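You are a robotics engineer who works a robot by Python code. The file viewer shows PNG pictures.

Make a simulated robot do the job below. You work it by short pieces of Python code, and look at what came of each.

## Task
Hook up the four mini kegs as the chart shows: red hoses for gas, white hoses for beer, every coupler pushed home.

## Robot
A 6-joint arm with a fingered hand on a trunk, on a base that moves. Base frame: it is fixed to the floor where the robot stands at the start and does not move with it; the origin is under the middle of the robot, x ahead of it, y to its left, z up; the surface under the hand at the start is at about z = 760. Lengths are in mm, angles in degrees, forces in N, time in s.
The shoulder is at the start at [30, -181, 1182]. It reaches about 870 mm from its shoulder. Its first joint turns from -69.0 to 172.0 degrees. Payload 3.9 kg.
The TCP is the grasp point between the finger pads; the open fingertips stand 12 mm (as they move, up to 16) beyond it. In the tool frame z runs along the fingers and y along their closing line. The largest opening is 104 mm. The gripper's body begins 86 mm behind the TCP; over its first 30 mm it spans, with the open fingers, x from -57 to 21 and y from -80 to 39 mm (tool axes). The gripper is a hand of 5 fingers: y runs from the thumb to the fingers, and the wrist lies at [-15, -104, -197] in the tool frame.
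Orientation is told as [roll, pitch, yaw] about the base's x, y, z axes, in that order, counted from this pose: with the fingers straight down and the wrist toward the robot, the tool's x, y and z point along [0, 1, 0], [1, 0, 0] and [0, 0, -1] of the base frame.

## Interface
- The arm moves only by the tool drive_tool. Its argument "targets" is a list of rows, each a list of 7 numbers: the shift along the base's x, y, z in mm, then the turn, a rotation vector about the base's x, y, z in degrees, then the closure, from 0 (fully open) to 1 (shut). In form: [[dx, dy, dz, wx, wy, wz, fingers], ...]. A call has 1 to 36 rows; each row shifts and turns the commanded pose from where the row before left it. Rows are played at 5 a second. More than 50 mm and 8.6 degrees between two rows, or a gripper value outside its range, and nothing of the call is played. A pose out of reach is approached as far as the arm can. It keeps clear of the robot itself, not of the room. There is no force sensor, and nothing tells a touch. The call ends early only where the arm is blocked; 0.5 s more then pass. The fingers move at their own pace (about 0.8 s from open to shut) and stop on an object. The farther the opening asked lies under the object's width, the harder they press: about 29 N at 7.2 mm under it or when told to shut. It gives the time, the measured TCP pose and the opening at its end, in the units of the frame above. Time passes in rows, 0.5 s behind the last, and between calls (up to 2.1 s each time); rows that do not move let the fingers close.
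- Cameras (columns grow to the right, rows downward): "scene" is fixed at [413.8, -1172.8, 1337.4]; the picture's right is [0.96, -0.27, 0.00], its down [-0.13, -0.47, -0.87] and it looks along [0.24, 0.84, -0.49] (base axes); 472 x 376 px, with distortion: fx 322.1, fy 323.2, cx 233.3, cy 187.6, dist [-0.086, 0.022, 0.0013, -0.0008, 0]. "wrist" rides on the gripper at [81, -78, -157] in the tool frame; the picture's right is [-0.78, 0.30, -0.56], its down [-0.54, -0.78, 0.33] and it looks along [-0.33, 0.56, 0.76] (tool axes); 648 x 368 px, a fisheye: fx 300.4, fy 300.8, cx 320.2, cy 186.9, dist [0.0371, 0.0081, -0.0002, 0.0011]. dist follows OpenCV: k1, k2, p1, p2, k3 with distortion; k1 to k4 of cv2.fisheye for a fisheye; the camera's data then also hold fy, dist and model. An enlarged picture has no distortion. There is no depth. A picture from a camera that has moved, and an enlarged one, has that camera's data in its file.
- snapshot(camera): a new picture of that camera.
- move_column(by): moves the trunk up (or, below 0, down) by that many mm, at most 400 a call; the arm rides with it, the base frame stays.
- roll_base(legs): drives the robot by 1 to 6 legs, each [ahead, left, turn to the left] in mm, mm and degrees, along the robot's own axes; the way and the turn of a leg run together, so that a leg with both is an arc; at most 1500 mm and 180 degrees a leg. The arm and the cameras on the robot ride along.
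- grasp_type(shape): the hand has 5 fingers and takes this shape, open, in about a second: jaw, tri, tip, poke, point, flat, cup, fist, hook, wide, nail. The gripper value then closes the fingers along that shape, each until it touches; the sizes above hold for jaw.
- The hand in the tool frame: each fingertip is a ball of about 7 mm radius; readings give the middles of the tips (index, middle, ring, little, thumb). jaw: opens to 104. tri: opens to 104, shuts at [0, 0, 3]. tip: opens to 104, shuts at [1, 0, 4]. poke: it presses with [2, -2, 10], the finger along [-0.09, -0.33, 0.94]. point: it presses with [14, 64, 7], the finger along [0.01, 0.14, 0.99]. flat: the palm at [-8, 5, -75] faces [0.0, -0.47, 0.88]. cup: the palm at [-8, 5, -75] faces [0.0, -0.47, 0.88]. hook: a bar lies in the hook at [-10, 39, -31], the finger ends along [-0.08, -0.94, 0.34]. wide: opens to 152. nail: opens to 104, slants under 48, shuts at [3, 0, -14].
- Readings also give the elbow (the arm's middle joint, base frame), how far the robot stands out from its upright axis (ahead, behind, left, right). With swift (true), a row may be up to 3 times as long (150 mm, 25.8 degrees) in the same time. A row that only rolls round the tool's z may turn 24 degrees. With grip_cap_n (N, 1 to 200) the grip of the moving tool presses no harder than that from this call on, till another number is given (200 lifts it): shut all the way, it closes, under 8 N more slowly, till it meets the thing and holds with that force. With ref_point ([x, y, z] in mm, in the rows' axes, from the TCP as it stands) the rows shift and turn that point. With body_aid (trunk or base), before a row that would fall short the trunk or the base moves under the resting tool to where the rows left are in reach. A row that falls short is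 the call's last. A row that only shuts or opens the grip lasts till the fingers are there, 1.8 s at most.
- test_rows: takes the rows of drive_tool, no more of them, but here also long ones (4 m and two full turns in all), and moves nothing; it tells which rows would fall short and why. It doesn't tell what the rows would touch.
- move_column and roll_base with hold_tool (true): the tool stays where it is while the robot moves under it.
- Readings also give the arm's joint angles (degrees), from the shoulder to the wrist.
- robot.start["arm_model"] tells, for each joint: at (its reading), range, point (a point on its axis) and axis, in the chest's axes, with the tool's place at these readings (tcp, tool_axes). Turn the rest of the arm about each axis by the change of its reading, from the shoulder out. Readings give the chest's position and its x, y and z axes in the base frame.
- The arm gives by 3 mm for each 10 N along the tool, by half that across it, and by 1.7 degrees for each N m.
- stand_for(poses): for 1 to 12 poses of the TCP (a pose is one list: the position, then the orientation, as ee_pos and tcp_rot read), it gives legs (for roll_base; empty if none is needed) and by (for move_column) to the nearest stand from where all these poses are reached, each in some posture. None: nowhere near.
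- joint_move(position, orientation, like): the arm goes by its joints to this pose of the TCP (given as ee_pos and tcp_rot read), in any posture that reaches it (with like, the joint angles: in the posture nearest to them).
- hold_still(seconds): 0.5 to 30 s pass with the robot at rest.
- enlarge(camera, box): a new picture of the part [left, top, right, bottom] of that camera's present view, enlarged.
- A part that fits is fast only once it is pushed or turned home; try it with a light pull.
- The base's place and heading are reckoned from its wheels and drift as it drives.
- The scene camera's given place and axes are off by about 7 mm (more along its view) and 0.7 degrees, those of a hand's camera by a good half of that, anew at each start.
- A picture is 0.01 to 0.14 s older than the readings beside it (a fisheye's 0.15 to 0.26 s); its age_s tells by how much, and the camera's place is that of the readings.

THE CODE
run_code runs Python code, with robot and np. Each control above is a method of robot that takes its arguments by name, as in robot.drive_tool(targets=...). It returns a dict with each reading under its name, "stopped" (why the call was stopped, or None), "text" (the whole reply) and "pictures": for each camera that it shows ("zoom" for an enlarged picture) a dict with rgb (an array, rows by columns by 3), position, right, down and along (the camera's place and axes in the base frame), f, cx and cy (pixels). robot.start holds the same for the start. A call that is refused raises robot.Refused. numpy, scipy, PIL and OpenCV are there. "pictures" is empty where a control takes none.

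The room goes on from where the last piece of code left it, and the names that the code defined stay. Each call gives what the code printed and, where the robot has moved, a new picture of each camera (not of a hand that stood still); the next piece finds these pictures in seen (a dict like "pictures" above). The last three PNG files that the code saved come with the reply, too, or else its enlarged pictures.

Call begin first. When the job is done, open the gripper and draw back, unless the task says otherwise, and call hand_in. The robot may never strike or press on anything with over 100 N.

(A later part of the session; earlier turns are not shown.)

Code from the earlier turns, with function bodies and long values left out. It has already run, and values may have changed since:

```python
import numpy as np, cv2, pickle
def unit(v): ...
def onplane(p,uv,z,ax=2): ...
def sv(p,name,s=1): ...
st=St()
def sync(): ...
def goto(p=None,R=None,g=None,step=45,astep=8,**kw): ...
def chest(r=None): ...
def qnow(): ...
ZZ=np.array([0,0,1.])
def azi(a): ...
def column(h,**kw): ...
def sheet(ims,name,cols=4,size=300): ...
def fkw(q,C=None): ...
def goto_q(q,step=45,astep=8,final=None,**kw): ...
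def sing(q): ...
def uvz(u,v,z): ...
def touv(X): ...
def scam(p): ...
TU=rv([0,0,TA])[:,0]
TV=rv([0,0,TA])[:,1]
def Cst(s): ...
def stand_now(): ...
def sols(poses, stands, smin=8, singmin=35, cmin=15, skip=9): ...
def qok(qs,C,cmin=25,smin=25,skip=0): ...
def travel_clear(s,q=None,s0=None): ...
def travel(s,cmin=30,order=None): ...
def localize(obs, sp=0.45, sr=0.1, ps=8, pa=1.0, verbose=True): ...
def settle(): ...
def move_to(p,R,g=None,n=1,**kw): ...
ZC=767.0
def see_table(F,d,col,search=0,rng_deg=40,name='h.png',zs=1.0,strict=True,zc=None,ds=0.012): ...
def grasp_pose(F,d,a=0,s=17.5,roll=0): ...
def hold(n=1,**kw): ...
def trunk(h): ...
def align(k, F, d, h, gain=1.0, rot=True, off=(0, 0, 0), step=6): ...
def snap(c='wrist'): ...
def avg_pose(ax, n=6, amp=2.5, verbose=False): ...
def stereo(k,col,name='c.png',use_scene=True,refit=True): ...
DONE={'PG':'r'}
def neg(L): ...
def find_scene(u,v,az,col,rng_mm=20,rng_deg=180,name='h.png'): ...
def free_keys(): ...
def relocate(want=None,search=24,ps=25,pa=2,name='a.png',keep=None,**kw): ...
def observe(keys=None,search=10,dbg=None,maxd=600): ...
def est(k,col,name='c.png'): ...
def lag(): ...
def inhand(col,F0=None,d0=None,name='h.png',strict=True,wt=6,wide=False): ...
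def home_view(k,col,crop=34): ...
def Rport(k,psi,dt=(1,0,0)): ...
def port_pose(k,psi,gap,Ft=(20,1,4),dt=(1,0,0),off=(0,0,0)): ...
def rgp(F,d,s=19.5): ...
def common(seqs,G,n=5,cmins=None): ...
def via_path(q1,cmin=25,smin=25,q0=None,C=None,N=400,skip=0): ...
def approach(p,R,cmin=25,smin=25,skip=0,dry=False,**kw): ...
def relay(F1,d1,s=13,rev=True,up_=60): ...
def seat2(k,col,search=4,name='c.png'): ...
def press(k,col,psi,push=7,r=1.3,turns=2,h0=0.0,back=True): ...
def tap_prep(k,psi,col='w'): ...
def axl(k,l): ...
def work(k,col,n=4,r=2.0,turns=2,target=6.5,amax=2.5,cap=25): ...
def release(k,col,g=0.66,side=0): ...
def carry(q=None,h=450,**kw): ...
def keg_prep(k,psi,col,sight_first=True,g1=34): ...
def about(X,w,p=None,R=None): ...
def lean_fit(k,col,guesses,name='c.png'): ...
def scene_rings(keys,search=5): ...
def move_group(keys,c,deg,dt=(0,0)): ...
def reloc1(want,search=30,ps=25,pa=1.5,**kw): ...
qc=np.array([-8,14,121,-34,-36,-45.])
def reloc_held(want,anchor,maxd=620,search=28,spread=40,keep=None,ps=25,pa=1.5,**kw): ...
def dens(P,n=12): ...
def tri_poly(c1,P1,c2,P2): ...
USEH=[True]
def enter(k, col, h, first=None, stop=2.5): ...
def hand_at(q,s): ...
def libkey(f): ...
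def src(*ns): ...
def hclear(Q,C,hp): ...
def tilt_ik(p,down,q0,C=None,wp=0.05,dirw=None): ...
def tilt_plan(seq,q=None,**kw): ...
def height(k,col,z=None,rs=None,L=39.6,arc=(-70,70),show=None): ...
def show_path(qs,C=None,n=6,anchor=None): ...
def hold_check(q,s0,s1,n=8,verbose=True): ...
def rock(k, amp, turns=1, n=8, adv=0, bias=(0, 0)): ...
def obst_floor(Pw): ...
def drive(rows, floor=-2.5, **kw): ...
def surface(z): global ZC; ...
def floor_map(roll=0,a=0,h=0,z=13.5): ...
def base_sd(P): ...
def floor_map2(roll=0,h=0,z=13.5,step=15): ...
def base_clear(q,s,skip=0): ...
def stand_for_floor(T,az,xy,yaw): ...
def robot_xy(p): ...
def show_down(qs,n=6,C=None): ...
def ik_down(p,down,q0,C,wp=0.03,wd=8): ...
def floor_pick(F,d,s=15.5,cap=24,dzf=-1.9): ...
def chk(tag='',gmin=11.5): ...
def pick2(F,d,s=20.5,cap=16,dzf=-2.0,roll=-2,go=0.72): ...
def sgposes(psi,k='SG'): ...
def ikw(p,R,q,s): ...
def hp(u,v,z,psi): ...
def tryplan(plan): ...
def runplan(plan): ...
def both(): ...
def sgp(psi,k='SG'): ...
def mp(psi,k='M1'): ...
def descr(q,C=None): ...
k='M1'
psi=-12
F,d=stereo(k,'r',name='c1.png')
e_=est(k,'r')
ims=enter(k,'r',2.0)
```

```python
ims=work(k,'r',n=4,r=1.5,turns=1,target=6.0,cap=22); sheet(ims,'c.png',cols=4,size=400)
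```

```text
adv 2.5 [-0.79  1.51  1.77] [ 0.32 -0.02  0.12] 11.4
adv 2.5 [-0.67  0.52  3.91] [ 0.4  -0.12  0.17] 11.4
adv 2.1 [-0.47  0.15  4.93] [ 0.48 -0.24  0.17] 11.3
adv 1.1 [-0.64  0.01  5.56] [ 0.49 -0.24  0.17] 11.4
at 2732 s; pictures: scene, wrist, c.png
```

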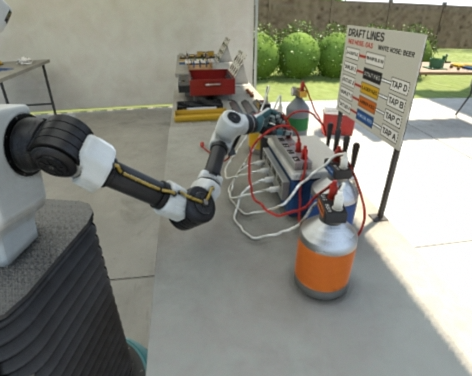

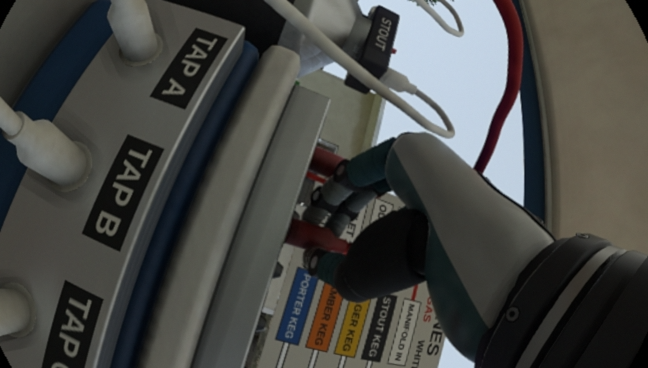

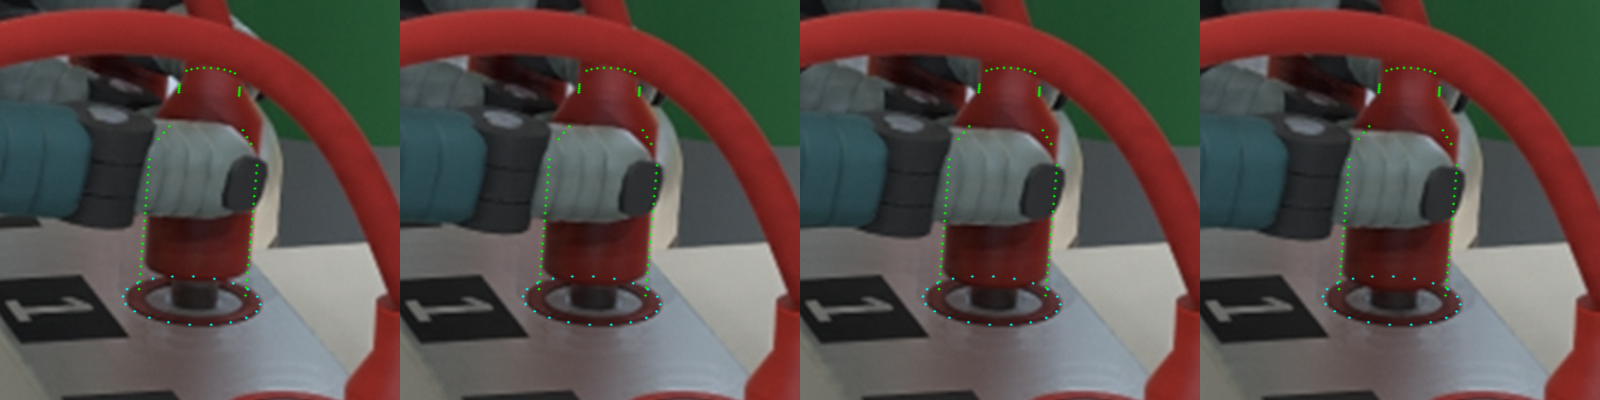

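```python
ims=work(k,'r',n=6,r=1.6,turns=1,target=6.5,cap=None); sheet(ims,'c.png',cols=3,size=400)
```

```text
adv 0.9 [-1.38  0.87  6.76] [ 0.52 -0.31  0.16] 11.4
adv 0.0 [-1.44  0.59  6.3 ] [ 0.49 -0.33  0.15] 11.3
adv 0.2 [-0.6   0.05  4.94] [ 0.41 -0.21  0.14] 11.3
adv 1.6 [-1.31  0.41  5.92] [ 0.41 -0.34  0.13] 11.3
adv 0.6 [-1.17  0.52  5.38] [ 0.47 -0.27  0.15] 11.3
adv 1.1 [0.03 0.52 4.63] [ 0.42 -0.16  0.15] 11.5
at 2745 s; pictures: scene, wrist, c.png
```

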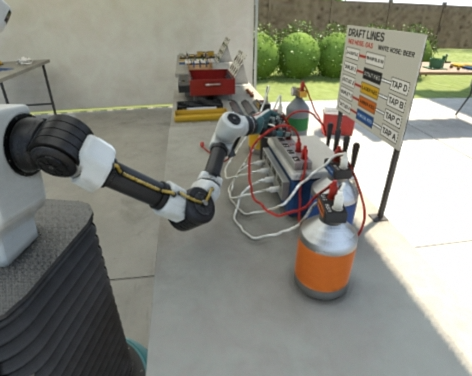

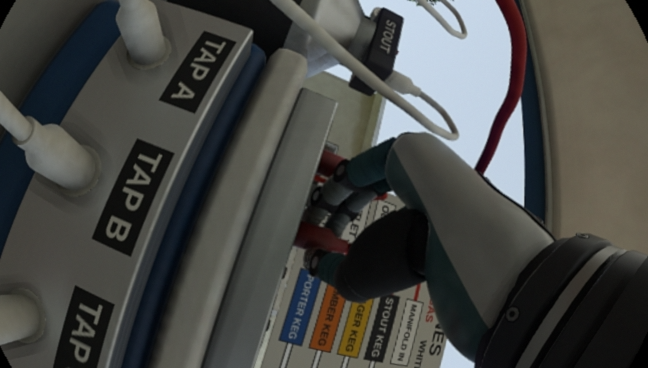

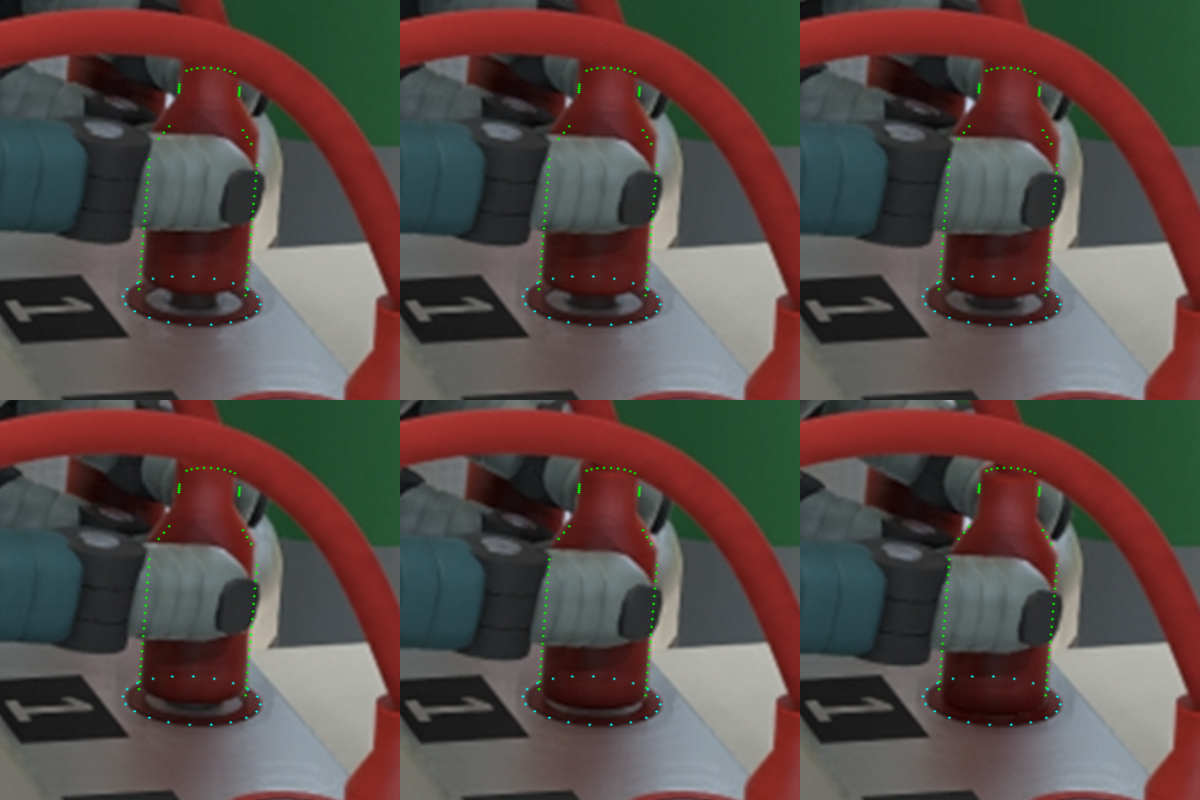

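```python
ims=work(k,'r',n=2,r=1.2,turns=1,target=6.3,cap=None); sheet(ims,'c1.png',cols=2,size=500)
release(k,'r',g=0.72); print(touv(st.p))
try: print(seat2(k,'r')); print(height(k,'r'))
except Exception as e: print('err',e)
```

```text
adv 1.7 [-1.03  0.22  6.2 ] [ 0.54 -0.38  0.14] 11.5
adv 0.1 [-1.11  0.01  6.28] [ 0.54 -0.35  0.14] 11.5
[ 814.43 -101.98 1028.  ]
ring [-0.01 -0.67  0.  ] 50 0.037
M1 face [-0.06  0.02 -0.07] lean [-0.81 -1.64  0.  ] (60, 39, 0.134)
[ 860.59 -312.87  946.3 ]
M1 top 0.14 side 1.22 50 29 0.079
[[[ 91 101  99]
  [ 91 101  99]
  [ 91 101 100]
  ...
  [ 58 111  70]
  [ 59 111  71]
  [ 59 111  71]]

 [[ 91 101  99]
  [ 91 101  99]
  [ 91 101 100]
  ...
  [ 58 112  71]
  [ 59 111  71]
  [ 59 111  71]]

 [[ 90 101 100]
  [ 90 101 100]
  [ 90 101 100]
  ...
  [ 58 113  72]
  [ 58 112  71]
  [ 58 112  71]]

 ...

 [[ 41  52  68]
  [ 41  52  67]
  [ 40  50  65]
  ...
  [175 175 167]
  [177 177 168]
  [178 177 168]]

 [[ 41  52  67]
  [ 41  51  66]
  [ 39  50  65]
  ...
  [176 176 168]
  [177 176 168]
  [177 176 168]]

 [[ 41  52  67]
  [ 40  51  66]
  [ 39  50  65]
  ...
  [176 176 168]
  [177 176 168]
  [177 176 168]]]
at 2756 s; pictures: scene, wrist, c1.png, c.png
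```

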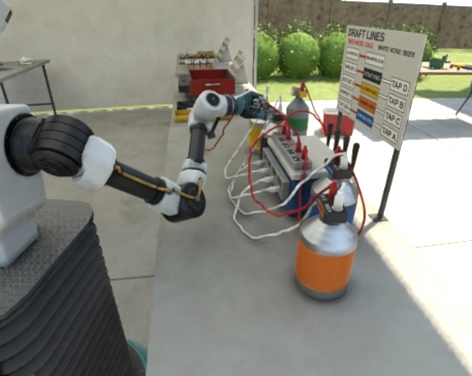

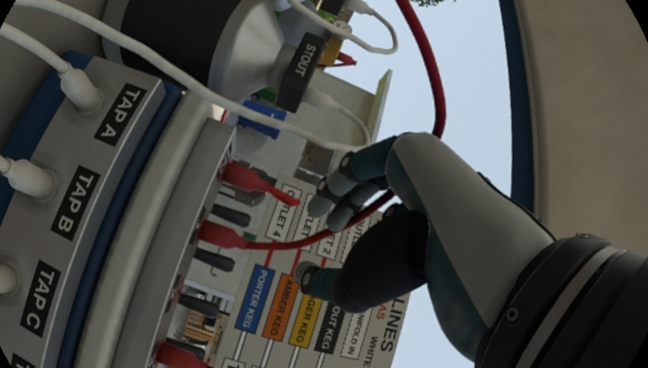

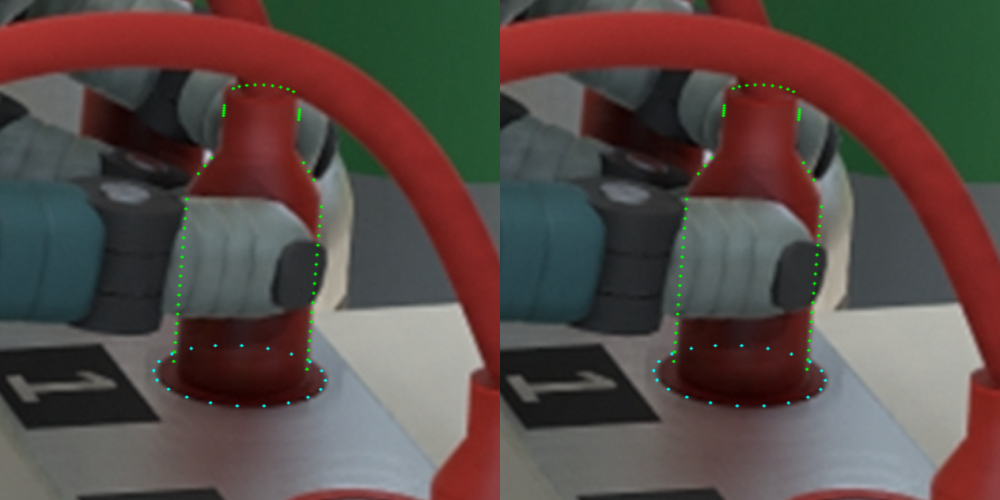

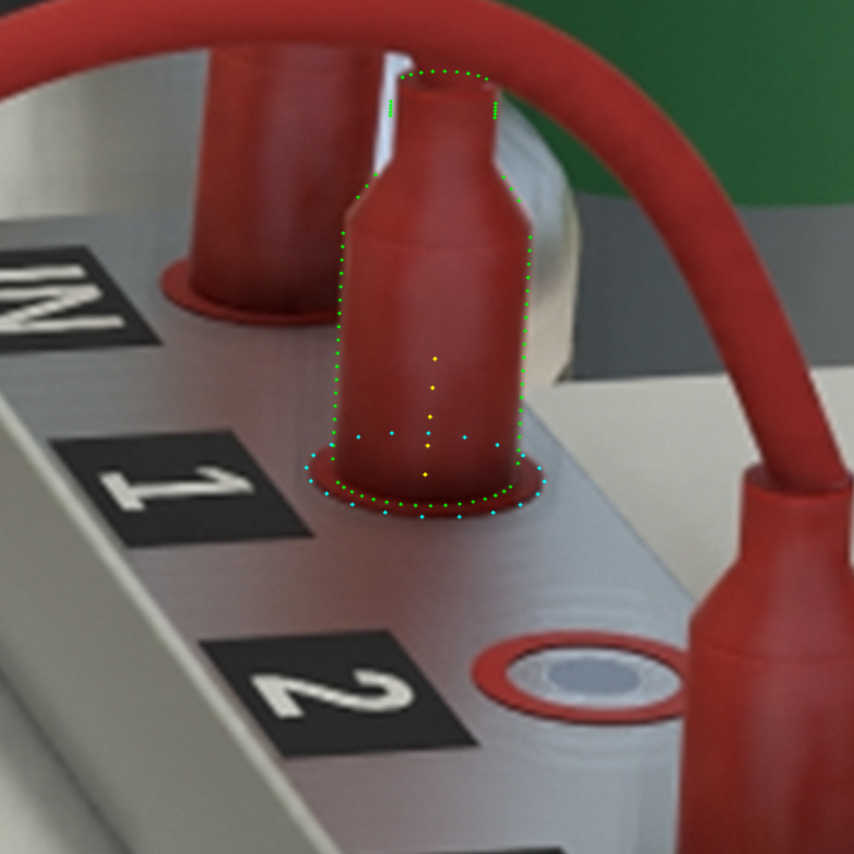

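```python
DONE['M1']='r'
p=st.cp-130*TU-10*TV; q1,e=ikw(p,st.cR,qnow(),stand_now()); descr(q1); print(e)
goto(p,step=12); settle()
z=robot.enlarge(camera='scene',box=[150,50,330,240])['pictures']['zoom']; sv(z,'a.png')
```

```text
[ 35.  16. 113. -40. -78. -41.] [ 686. -118. 1033.] down [ 0.96 -0.1   0.26] pin [-0.23  0.16 -0.96] fing [ 0.94 -0.21 -0.26] wr [ 479. -180. 1088.] cam [ 500. -148.  988.] 19 145 149
0.00018559555622856035
at 2760 s; pictures: scene, wrist, a.png
```

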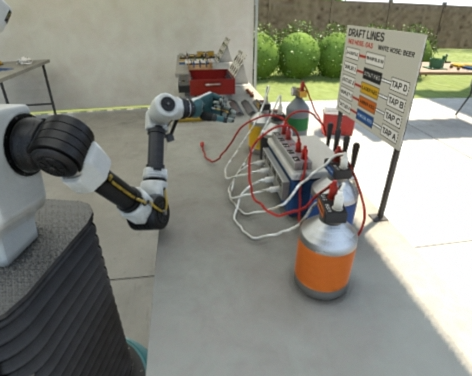

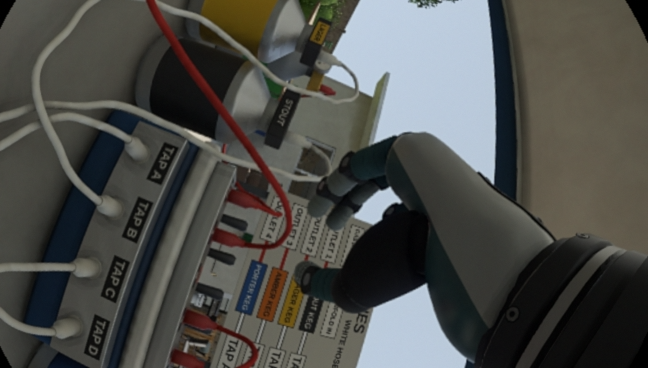

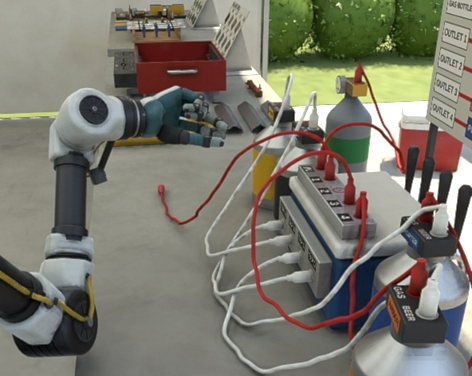

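```python
USEH[0]=True
column(440); qs=via_path(qc); sync()
for q in qs: goto_q(q,step=35,astep=7); sync()
z=robot.enlarge(camera='scene',box=[180,128,240,176])['pictures']['zoom']; sv(z,'a.png'); zfe=z
```

```text
at 2765 s; pictures: scene, wrist, a.png
```

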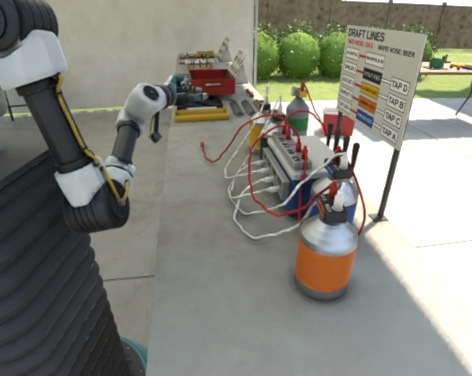

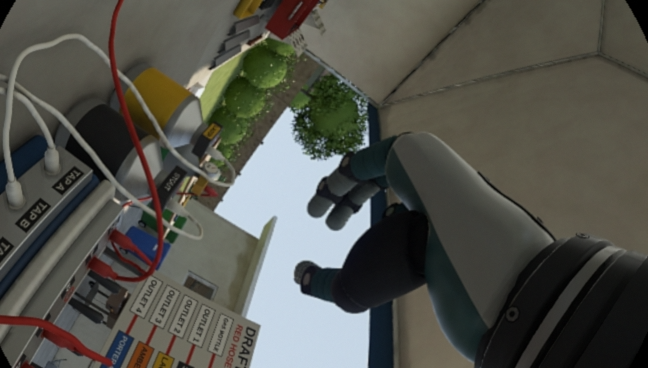

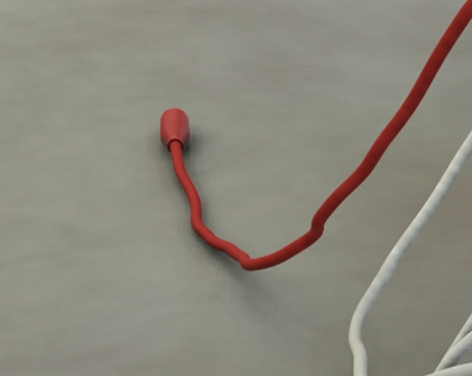

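```python
X=onplane(scam(zfe),(174,116),ZC); X2=onplane(scam(zfe),(176,146),ZC); print(touv(X),touv(X2))
u_,v_,_=touv(X); Fl,dl=find_scene(u_,v_,95,'r',rng_mm=14,rng_deg=25)
g,Rg=grasp_pose(Fl,dl,s=20.5)
S=neg(sols([(g+[0,0,85],Rg),(g,Rg)],[(u,v,hd,h) for u in (40,80,115) for v in range(-200,301,50) for hd in (50,55,60,66,72,80,88) for h in (280,360,440)],cmin=-50,smin=2,singmin=25))
best={}
for s in S: best.setdefault(s[1][1],[]).append((round(s[0]),s[1],s[2][-1].round().astype(int).tolist()))
for v in sorted(best): print(v,best[v][:3])
```

```text
[601.44 349.22 767.  ] [599.94 300.07 767.  ]
scene F [600.94 340.94 766.91] az 88 (88, 34, 0.183)
-200 [(20, (40, -200, 88, 280), [43, 22, 51, -19, -83, 78]), (16, (80, -200, 88, 280), [40, 19, 58, -21, -88, 79]), (14, (80, -200, 80, 280), [48, 9, 47, -29, -82, 78])]
-150 [(22, (80, -150, 88, 360), [29, 19, 55, -20, -79, 85]), (19, (115, -150, 88, 360), [27, 15, 60, -23, -83, 86]), (18, (40, -150, 80, 280), [40, 16, 59, -23, -85, 74])]
-100 [(21, (40, -100, 80, 360), [29, 16, 55, -22, -76, 80]), (21, (40, -100, 88, 360), [20, 26, 65, -12, -80, 84]), (20, (115, -100, 88, 440), [18, 15, 55, -24, -72, 93])]
-50 [(28, (40, -50, 88, 440), [12, 24, 58, -14, -69, 90]), (26, (80, -50, 88, 440), [9, 21, 64, -17, -73, 92]), (22, (115, -50, 88, 440), [8, 17, 69, -21, -76, 93])]
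0 [(29, (40, 0, 88, 440), [1, 28, 70, -10, -71, 93]), (25, (80, 0, 88, 440), [-1, 24, 76, -14, -75, 94]), (24, (40, 0, 80, 440), [11, 19, 63, -19, -68, 85])]
50 [(30, (40, 50, 88, 440), [-10, 31, 80, -6, -72, 97]), (28, (40, 50, 80, 440), [1, 23, 74, -15, -70, 87]), (25, (80, 50, 88, 440), [-11, 27, 85, -11, -76, 98])]
100 [(31, (40, 100, 80, 440), [-9, 27, 82, -11, -70, 91]), (28, (80, 100, 88, 440), [-22, 31, 92, -8, -75, 103]), (27, (80, 100, 80, 440), [-11, 22, 87, -16, -74, 91])]
150 [(34, (40, 150, 80, 440), [-19, 32, 89, -8, -69, 96]), (29, (80, 150, 80, 440), [-21, 27, 94, -13, -72, 96]), (28, (40, 150, 72, 440), [-8, 23, 84, -14, -68, 84])]
200 [(33, (40, 200, 72, 440), [-17, 28, 90, -11, -66, 88]), (28, (80, 200, 72, 440), [-20, 23, 95, -16, -69, 89]), (27, (40, 200, 66, 440), [-9, 22, 86, -15, -66, 79])]
250 [(32, (40, 250, 66, 440), [-18, 27, 91, -12, -63, 84]), (28, (80, 250, 66, 440), [-22, 23, 96, -17, -66, 84]), (27, (80, 250, 72, 440), [-29, 29, 99, -14, -66, 95])]
300 [(32, (40, 300, 60, 440), [-19, 27, 92, -11, -60, 79]), (28, (80, 300, 60, 440), [-23, 23, 97, -16, -62, 80]), (27, (40, 300, 55, 440), [-13, 22, 90, -14, -60, 71])]
at 2765 s; pictures: h.png
```

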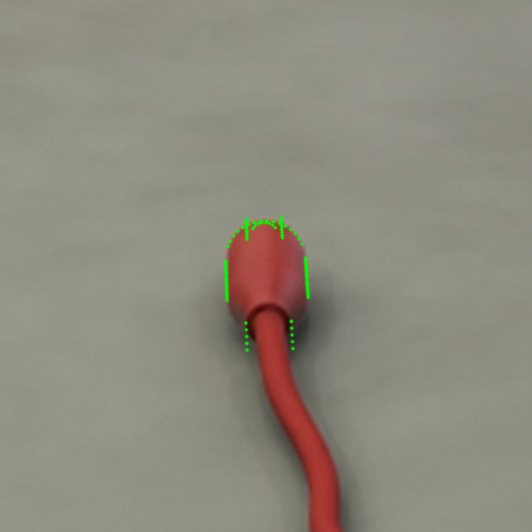

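```python
Ft0=np.array([20.5,2.,4.]); dt0=unit([1,0,0])
out=[]
for stn in [(u,v,hd) for u in (90,115) for v in (-350,-300,-250,-200,-150,-100) for hd in (72,76,80,84,88)]:
    Sp=neg(sols([(g+[0,0,60],Rg),(g,Rg)],[(*stn,h) for h in (120,200,280,360,440)],cmin=-50,smin=2,singmin=25))
    if not Sp: continue
    row=[]
    for psi in (-10,-20):
        USEH[0]=False; Sm=neg(sols(sgp(psi),[(*stn,h) for h in (200,240,280,320,380,440)])); USEH[0]=True
        row.append((psi,round(Sm[0][0]),Sm[0][1][3],round(Sm[0][3])) if Sm else None)
    if any(row): print(stn,round(Sp[0][0]),Sp[0][1][3],Sp[0][2][-1].round(),round(Sp[0][3]),row)
```

```text
(90, -300, 76) 7 120 [ 82.   2.  41. -35. -95.  70.] 42 [(-10, 23, 320, 29), (-20, 34, 240, 22)]
(90, -300, 80) 12 120 [ 78.   7.  48. -33. -98.  69.] 42 [(-10, 14, 380, 29), (-20, 21, 320, 22)]
(90, -300, 84) 10 120 [  75.   12.   53.  -30. -101.   68.] 39 [None, (-20, 10, 380, 22)]
(90, -250, 72) 3 200 [ 69.  -2.  35. -37. -85.  76.] 42 [(-10, 19, 380, 29), (-20, 34, 280, 22)]
(90, -250, 76) 8 200 [ 65.   3.  43. -34. -88.  74.] 42 [(-10, 8, 440, 29), (-20, 20, 320, 22)]
(90, -200, 72) 5 200 [ 57.  -0.  58. -36. -93.  68.] 42 [(-10, 16, 440, 29), (-20, 25, 380, 22)]
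(90, -200, 76) 10 200 [ 54.   5.  63. -32. -96.  68.] 42 [None, (-20, 14, 440, 22)]
(90, -150, 72) 7 200 [ 48.   2.  74. -34. -99.  64.] 42 [None, (-20, 19, 440, 22)]
(115, -300, 76) 4 120 [ 80.  -1.  45. -37. -98.  70.] 42 [(-10, 28, 320, 29), (-20, 35, 240, 22)]
(115, -300, 80) 9 120 [  77.    4.   51.  -35. -100.   69.] 40 [(-10, 22, 380, 29), (-20, 28, 320, 22)]
(115, -300, 84) 8 120 [  74.   10.   57.  -32. -103.   68.] 26 [(-10, 11, 440, 29), (-20, 18, 380, 22)]
(115, -250, 76) 5 200 [ 63.   0.  47. -36. -91.  74.] 42 [(-10, 16, 440, 29), (-20, 24, 380, 22)]
(115, -250, 80) 10 200 [ 59.   5.  53. -33. -94.  74.] 42 [None, (-20, 13, 440, 22)]
(115, -250, 84) 12 200 [ 56.  10.  59. -29. -97.  74.] 42 [None, (-20, 14, 440, 22)]
(115, -200, 72) 2 280 [ 53.  -3.  39. -38. -80.  80.] 42 [(-10, 23, 440, 29), (-20, 29, 380, 22)]
(115, -200, 76) 7 200 [ 53.   2.  66. -35. -98.  69.] 42 [None, (-20, 22, 440, 22)]
(115, -150, 72) 4 360 [ 42.  -1.  37. -39. -71.  85.] 42 [None, (-20, 19, 440, 22)]
at 2765 s; pictures: none, as the robot has not moved
```

```python
Fl_t=touv(Fl)
travel((75,-90,88)); relocate(['SG','LG'],search=28,zmin=1100); print(np.round(stand_now()),touv(st.p).round(),qnow().round())
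```

```text
stand [ 75. -91.  88. 438.] move_first 200
loc [['LG', 'SG']] shift [-0.75 -0.04  0.  ] dyaw -0.16 maxres 0.9
[ 77. -93.  88. 438.] [ 881.  255. 1111.] [  5.  61.  76.  -2. -61. -27.]
at 2774 s; pictures: scene, wrist, a.png
```

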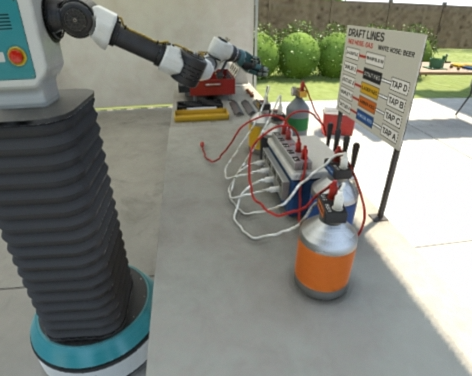

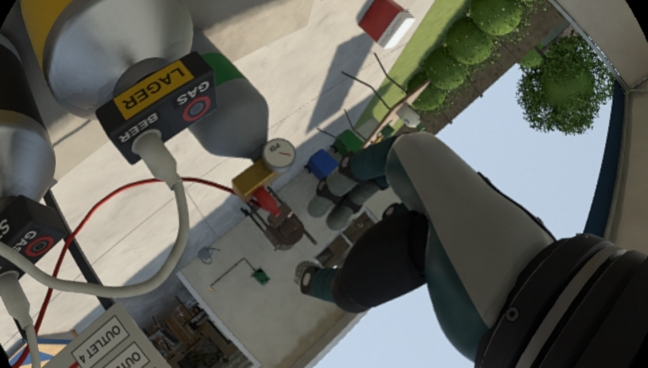

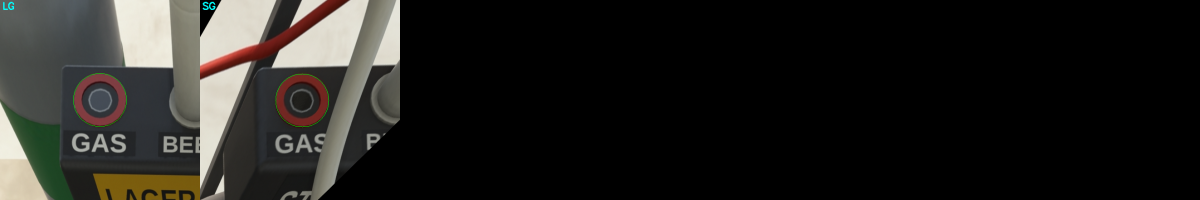

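```python
Fl,dl=uvz(601,341,ZC),azi(88); g,Rg=grasp_pose(Fl,dl,s=20.5)
for h in (300,340,380,420):
    S=neg(sols([(g+[0,0,85],Rg),(g,Rg)],[(*stand_now()[:3],h)],cmin=-50,smin=2,singmin=25)); print(h,[(round(s[0]),s[2][0].round(),s[2][-1].round(),sing(s[2]).round()) for s in S[:1]])
q1=ik_down(uvz(640,320,1080),unit((.3,-.1,.9)),qnow(),chest()); descr(q1)
qs=via_path(q1); sync()
for q in qs: goto_q(q,step=30,astep=7); sync()
column(370); goto(g=0.6); approach(g+[0,0,90],Rg,step=30,astep=7); settle()
out=see_table(Fl,dl,'r',search=25,rng_deg=20,zs=0.4,strict=False); print(qnow().round())
```

```text
300 [(7, array([  20.,   32.,   96.,   -6., -108.,   80.]), array([ 16.,  27.,  86., -10., -95.,  84.]), array([116., 132.]))]
340 [(13, array([  17.,   29.,   89.,   -9., -102.,   81.]), array([ 15.,  24.,  77., -13., -88.,  85.]), array([128., 129.]))]
380 [(20, array([ 16.,  26.,  83., -11., -95.,  82.]), array([ 16.,  22.,  68., -16., -81.,  87.]), array([132., 118.]))]
420 [(25, array([ 15.,  24.,  76., -14., -89.,  84.]), array([ 18.,  20.,  58., -19., -73.,  90.]), array([128., 102.]))]
[  3.  59. 109.  19. -82.  38.] [ 642.  324. 1078.] down [ 0.32 -0.1   0.94] pin [-0.8   0.5  -0.32] fing [ 0.33 -0.08 -0.94] wr [ 538.  241. 1258.] cam [ 487.  309. 1192.] 221 50 271
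table F [600.14 334.82 766.08] az 86.9 dz -0.02 (108, 97, 0.034) score 0.94
[ 16.  26.  86. -12. -98.  82.]
at 2783 s; pictures: scene, wrist, h.png
```

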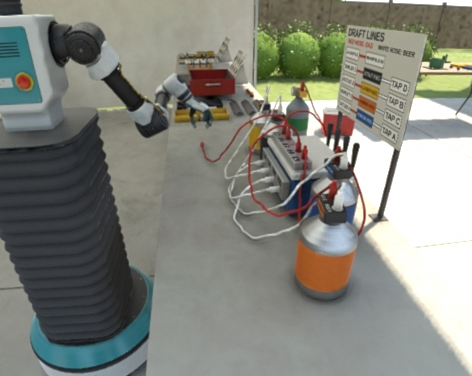

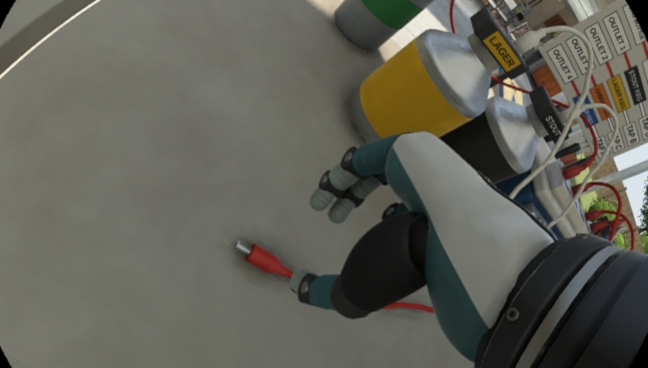

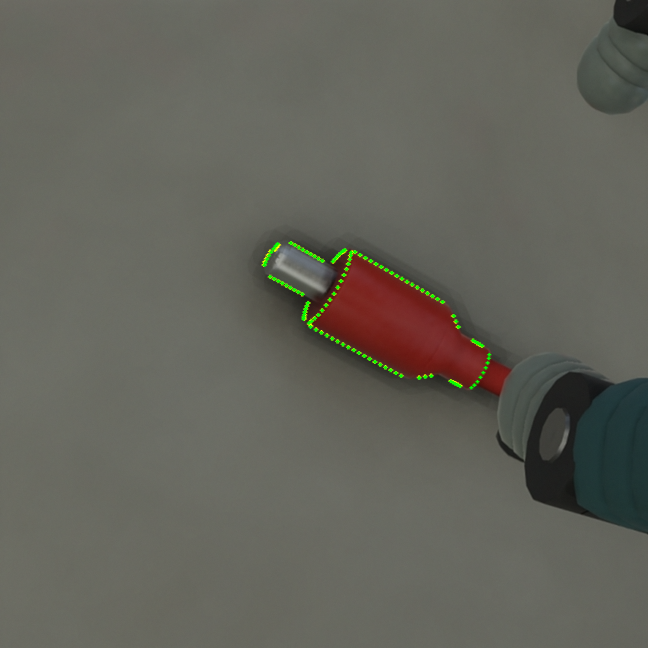

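```python
Fl,dl=out; r_=pick2(Fl,dl); print(st.r['finger_gap'],st.Ft,st.dt,touv(st.p),qnow().round())
```

```text
table F [600.53 334.96 767.03] az 86.6 dz -0.03 (108, 95, 0.037) score 0.0
3 [ 0.07 -0.42 -0.47] [-0.  -0.4  2.5]
0 [-0.4  -0.12  2.2 ] [-0.4 -0.   2.2]
closed 17.0 [ 0.6  -0.46  1.35]
15.0 [[9.0, 15.5, 3.6], [-9.0, 13.8, 4.0], [-24.9, -3.6, -64.8], [-37.0, -4.9, -70.6], [0.9, -11.2, 2.0]]
inhand F [21.31  3.56  5.78] tip [34.8   3.75  5.57] tilt -0.9 yaw 0.8 (92, 67, 0.057) gap 15.0
15.0 [21.31  3.56  5.78] [ 1.    0.01 -0.02] [599.81 314.12 794.11] [ 14.  22.  77. -17. -88.  87.]
at 2798 s; pictures: scene, wrist, h.png
```

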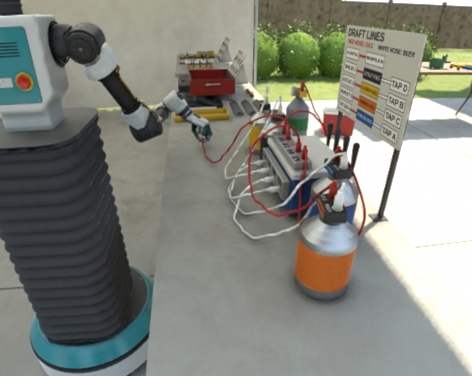

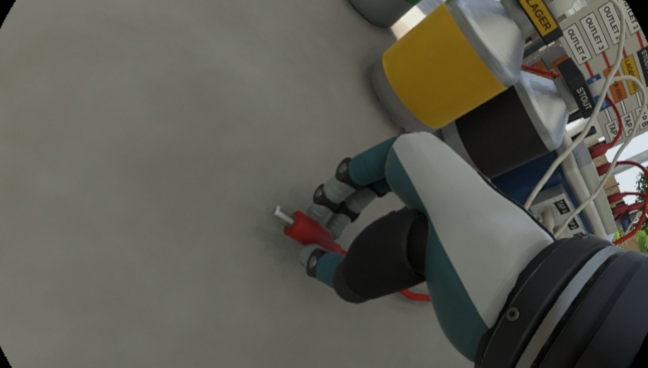

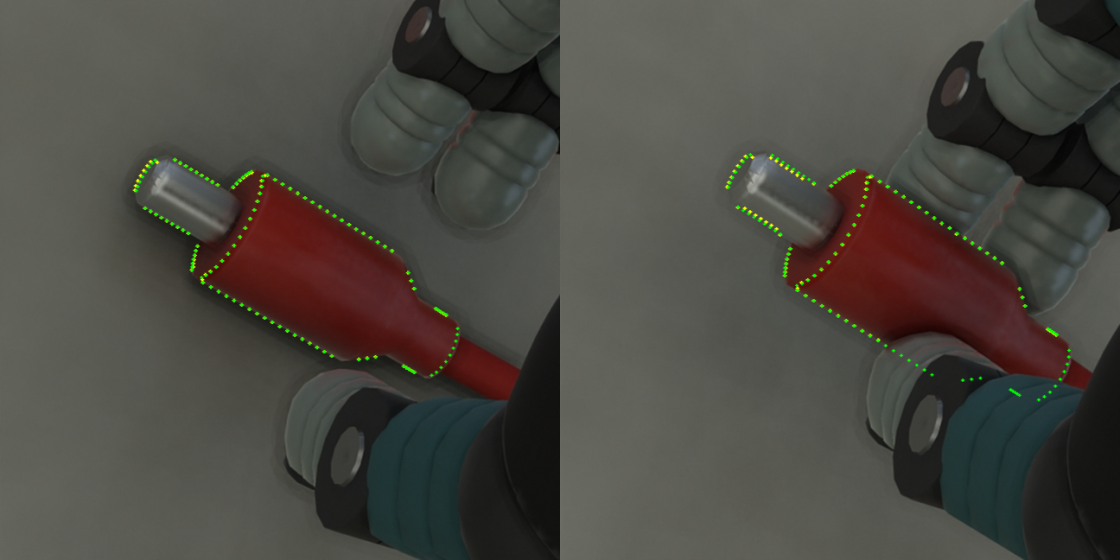

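```python
C=chest(); s=stand_now()
seq=[((620,320,850),(0,-.55,.83)),((640,310,930),(.25,-.9,.35)),((660,290,1010),(.65,-.75,0)),((680,260,1070),(.96,-.25,-.12))]
qq=qnow(); QS=[]
for p,dn in seq:
    q0_=qq; qq=ik_down(uvz(*p),unit(dn),qq,C); descr(qq); QS.append(qq); print('    ',np.round(qok([q0_,qq],C,skip=3)))
for s1 in [(115,-300,74,370),(115,-300,74,440)]:
    print(touv(fkw(qq,Cst(s1))[0]).round(), travel_clear(s1,q=qq))
```

```text
[ 11.  18.  74. -53. -80.  93.] [621. 319. 851.] down [ 0.   -0.55  0.84] pin [-0.03  1.   -0.  ] fing [ 0.55  0.02 -0.84] wr [427. 297. 959.] cam [467. 395. 940.] 86 136 117
     [ 49. 131. 117.]
[  7.  21.  67. -88. -77.  95.] [640. 309. 931.] down [ 0.25 -0.9   0.36] pin [-0.07  0.97 -0.25] fing [ 0.93 -0.03 -0.36] wr [421. 273. 911.] cam [461. 371. 896.] 95 130 134
     [ 86. 130. 117.]
[  7.  27.  70. -94. -79.  62.] [ 660.  290. 1010.] down [ 0.65 -0.76 -0.  ] pin [ 0.23  0.72 -0.65] fing [ 0.95 -0.31  0.  ] wr [448. 275. 941.] cam [514. 348. 898.] 103 132 170
     [ 95. 130. 134.]
[ 15.  29.  76. -76. -85.   8.] [ 680.  261. 1069.] down [ 0.96 -0.25 -0.12] pin [ 0.26  0.11 -0.96] fing [ 0.75 -0.65  0.12] wr [ 465.  309. 1033.] cam [536. 314. 952.] 152 139 187
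     [103. 132. 170.]
[ 786. -106. 1068.] {'turn_first': np.float64(52.71601839629158), 'move_first': np.float64(54.223171997916495)}
[ 786. -107. 1145.] {'turn_first': np.float64(52.71601839629158), 'move_first': np.float64(54.223171997916495)}
at 2798 s; pictures: none, as the robot has not moved
```

```python
sync()
for q in QS:
    goto_q(q,step=15,astep=4); sync(); print(touv(st.p).round(),st.r['finger_gap']); assert st.r['finger_gap']>13
inhand('r',strict=False)
plan=[('a',(690,230,1070,-30)),('b',(100,-200,80,370)),('a',(710,130,1075,-20)),('b',(115,-300,74,370))]
tryplan(plan)
```

```text
[623. 319. 848.] 15.0
[644. 308. 927.] 14.3
[ 662.  291. 1008.] 14.3
[ 684.  261. 1065.] 13.9
inhand F [22.09  4.4   6.3 ] tip [35.57  5.08  6.51] tilt 0.9 yaw 2.9 (94, 84, 0.046) gap 13.9
arm (690, 230, 1070, -30) [  2.  40. 100. -47. -88. -10.] 0.02 [152. 118. 187.] 27    self [210.97]
base (100, -200, 80, 370) [ 32.  12.  70. -72. -70. -15.] [ 27. 118. 153.]    self [156.37]
arm (710, 130, 1075, -20) [  8.  27. 101. -52. -70. -20.] 0.04 [140. 130. 147.] 43    self [153.86]
base (115, -300, 74, 370) [ 30.   7.  75. -71. -57. -20.] [ 30. 121. 139.]    self [134.23]
at 2808 s; pictures: scene, wrist, h.png
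```

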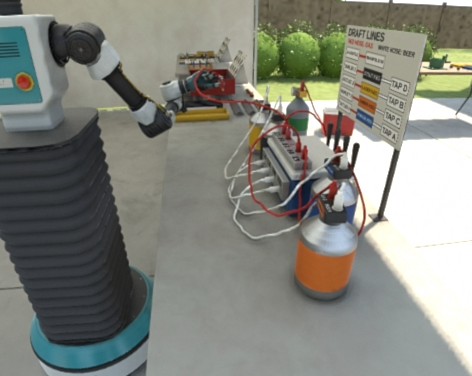

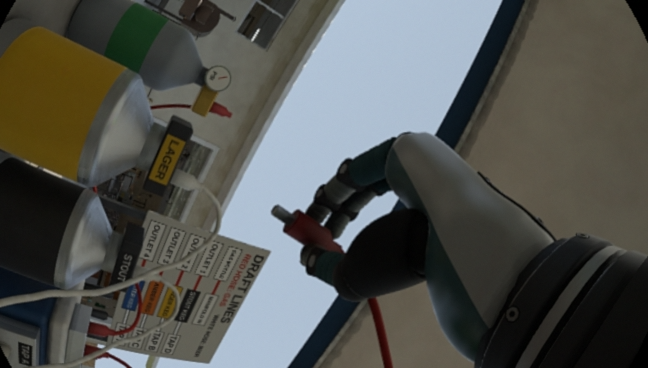

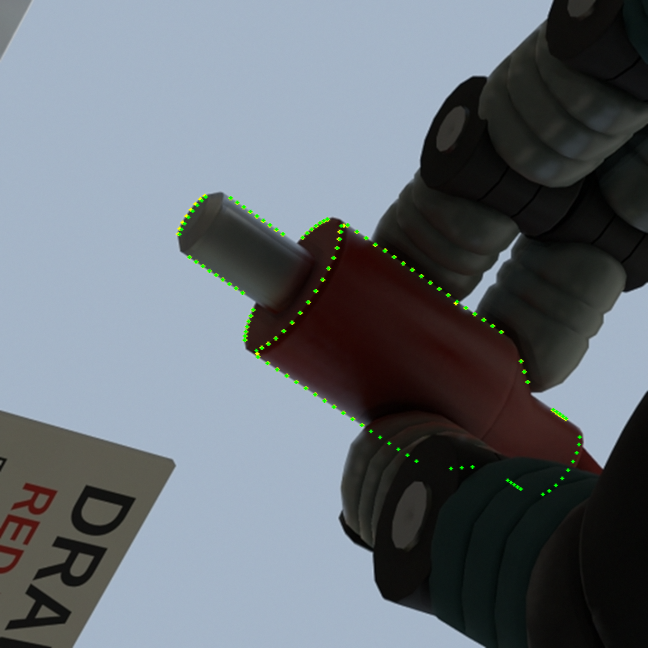

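```python
runplan(plan); inhand('r',strict=False)
z=robot.enlarge(camera='scene',box=[150,50,330,240])['pictures']['zoom']; sv(z,'a.png')
```

```text
arm [ 689.  230. 1071.] [  2.  38. 101. -48. -88. -11.] 13.9
stand [  95. -199.   80.  371.] None [ 688.  232. 1070.] [ 32.  12.  71. -73. -70. -15.] 14.1
arm [ 710.  131. 1075.] [  8.  27. 101. -53. -70. -21.] 14.6
stand [ 119. -300.   74.  371.] None [ 710.  133. 1074.] [ 30.   6.  76. -71. -57. -21.] 14.8
inhand F [22.23  5.47  7.64] tip [35.66  6.69  8.3 ] tilt 2.8 yaw 5.2 (94, 74, 0.051) gap 14.8
at 2822 s; pictures: scene, wrist, h.png, a.png
```

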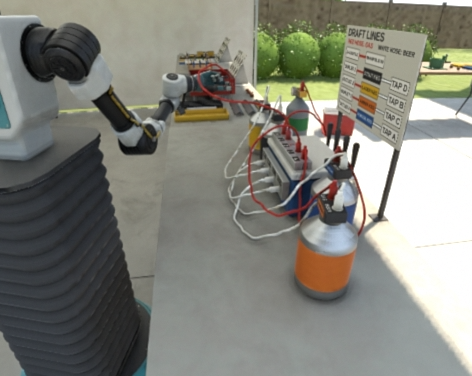

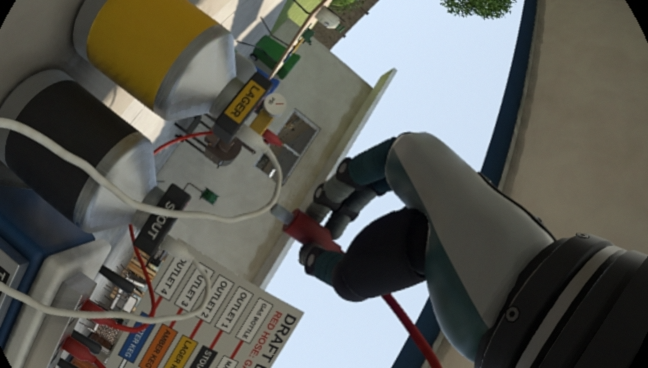

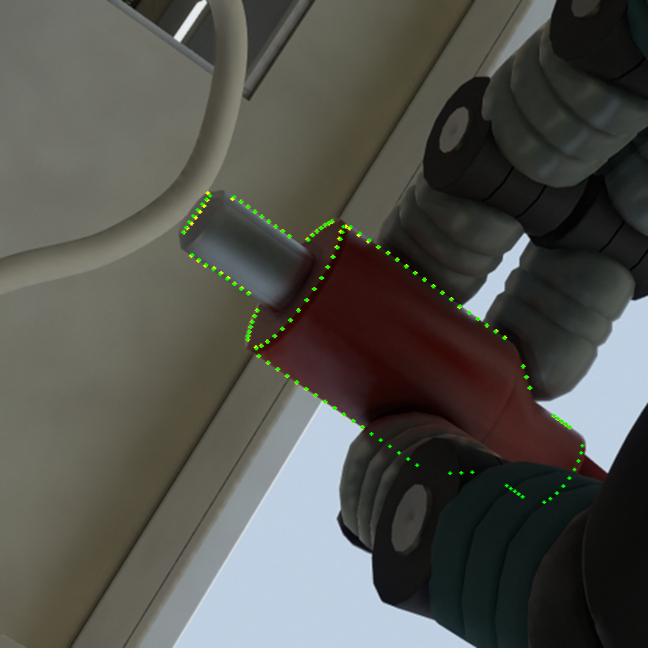

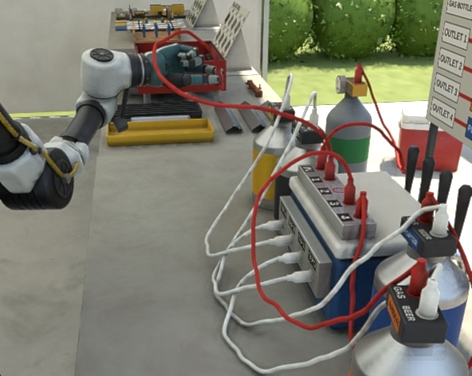

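```python
k='SG'; psi=-12
p,R=hp(820,55,1165,psi); q1,e=ikw(p,R,qnow(),stand_now()); descr(q1); print(e,np.round(qok([qnow(),q1],chest(),skip=0)))
sync(); goto_q(q1,step=15,astep=4,final=(p,R)); settle(); print(st.r['finger_gap'])
dbg=[]; o=observe(free_keys(),search=16,dbg=dbg); 
if dbg: sheet(dbg,'a.png',cols=4,size=300)
print([(f['k'],touv(f['Y']).round(1),round(f['rms'],2),f['n']) for f in o])
```

```text
[ 27.  32.  93. -31. -60. -40.] [ 818.   57. 1166.] down [0.99 0.09 0.05] pin [-0.06 -0.08 -0.99] fing [ 0.98 -0.21 -0.05] wr [ 606.   -3. 1200.] cam [ 644.    7. 1100.] 119 135 208
0.0006106690044412654 [ 97. 121. 131.]
14.6
[('SG', array([891.7,  98.1, 986.4]), np.float64(0.14), 88)]
at 2827 s; pictures: scene, wrist, a.png
```

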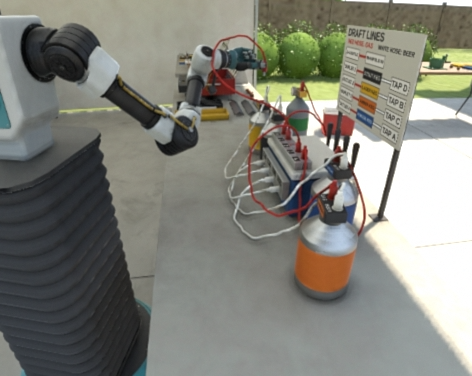

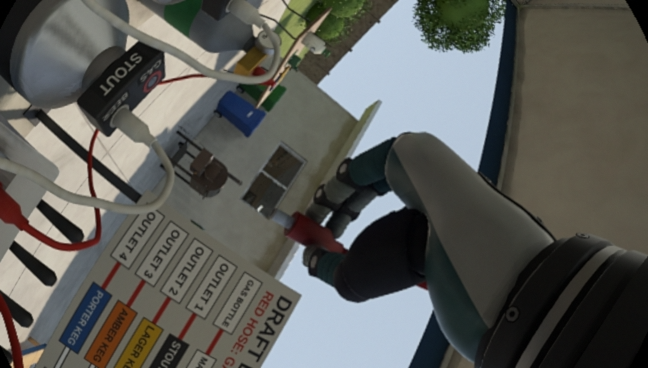

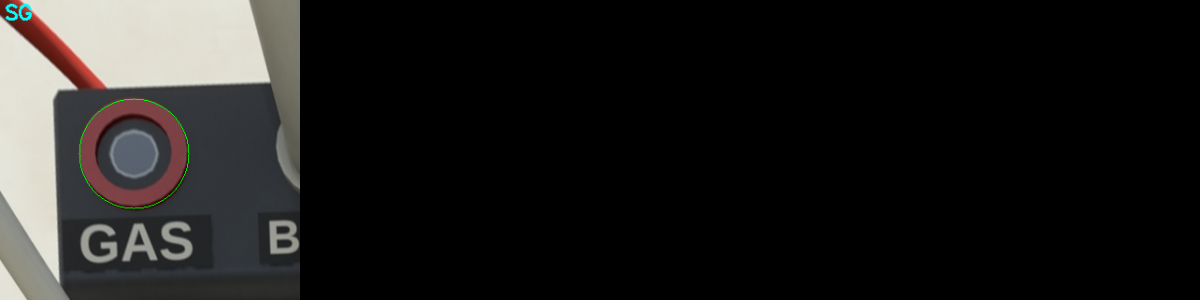

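```python
st.obs=[o]; localize(st.obs,ps=10,pa=.4)
USEH[0]=False
inhand('r',name=None,strict=False)
move_to(*port_pose(k,psi,125,st.Ft,st.dt,off=-70*TU-75*TV),step=12,astep=3)
trunk(270); print(qnow().round())
move_to(*port_pose(k,psi,42,st.Ft,st.dt,off=-70*TU-75*TV),step=10,astep=3); inhand('r',strict=False)
z=robot.enlarge(camera='scene',box=[200,60,320,170])['pictures']['zoom']; sv(z,'a.png')
```

```text
loc [['SG']] shift [0.04 3.5  0.  ] dyaw 0.06 maxres 0.3
inhand F [21.01  3.5   7.67] tip [34.48  3.42  8.48] tilt 3.4 yaw -0.3 (93, 74, 0.043) gap 14.6
[ 28.  44. 109. -22. -72. -36.]
inhand F [21.78  3.55  8.32] tip [35.24  3.62  9.38] tilt 4.5 yaw 0.3 (93, 69, 0.041) gap 13.6
at 2833 s; pictures: scene, wrist, h.png, a.png
```

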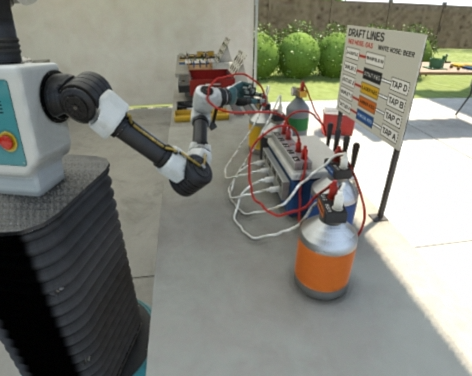

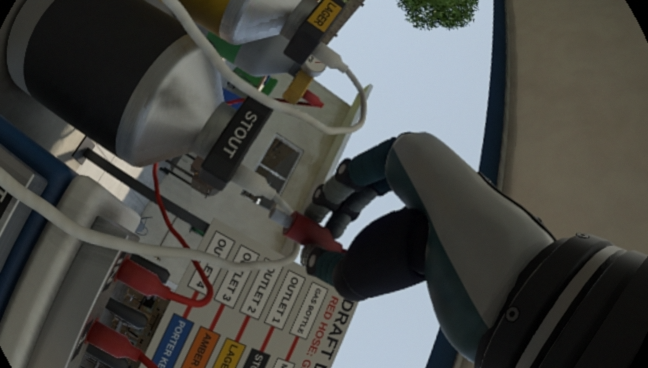

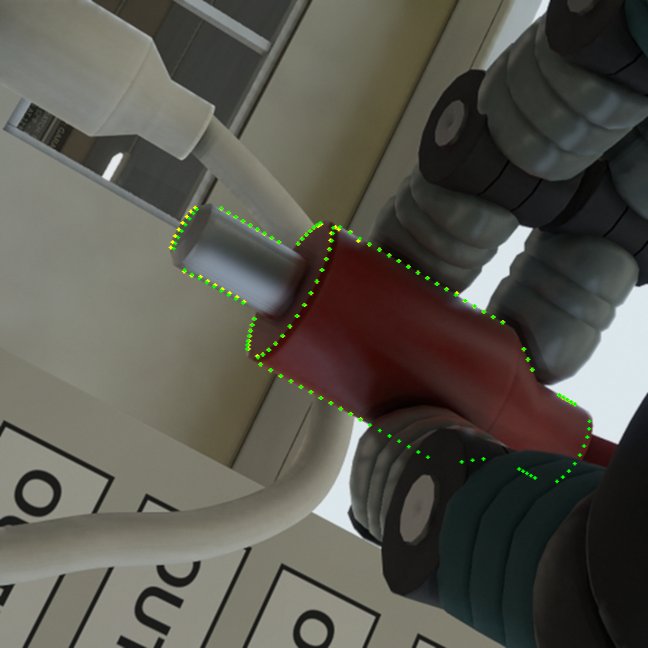

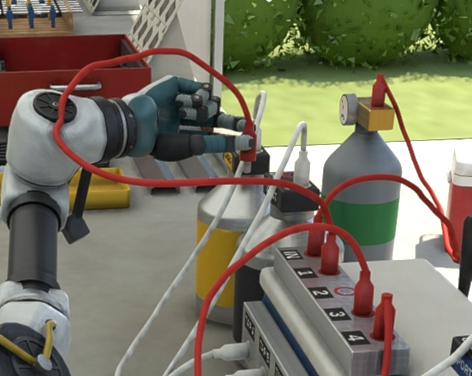

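```python
move_to(*port_pose(k,psi,38,st.Ft,st.dt,off=-60*TU+2*TV),step=10,astep=3)
move_to(*port_pose(k,psi,34,st.Ft,st.dt),step=8,astep=3); avg_pose(ZZ,4); settle()
F,d=stereo(k,'r'); print(st.r['finger_gap'],qnow().round())
```

```text
inhand F [21.3   3.72  8.45] tip [34.77  3.94  9.26] tilt 3.4 yaw 0.9 (83, 73, 0.041) gap 14.0
scene fit (62, 42, 0.102) views 59 depth change -1.3 scene lateral 1.07
  tip [ 0.05 -0.44 19.4 ] face [ 0.74 -0.53 32.58] axis off [0.36 3.   0.  ] Ft [21.71  3.16  7.34] dt [ 1.   -0.    0.02]
14.0 [ 37.  33.  77. -35. -47. -29.]
at 2841 s; pictures: scene, wrist, c.png
```

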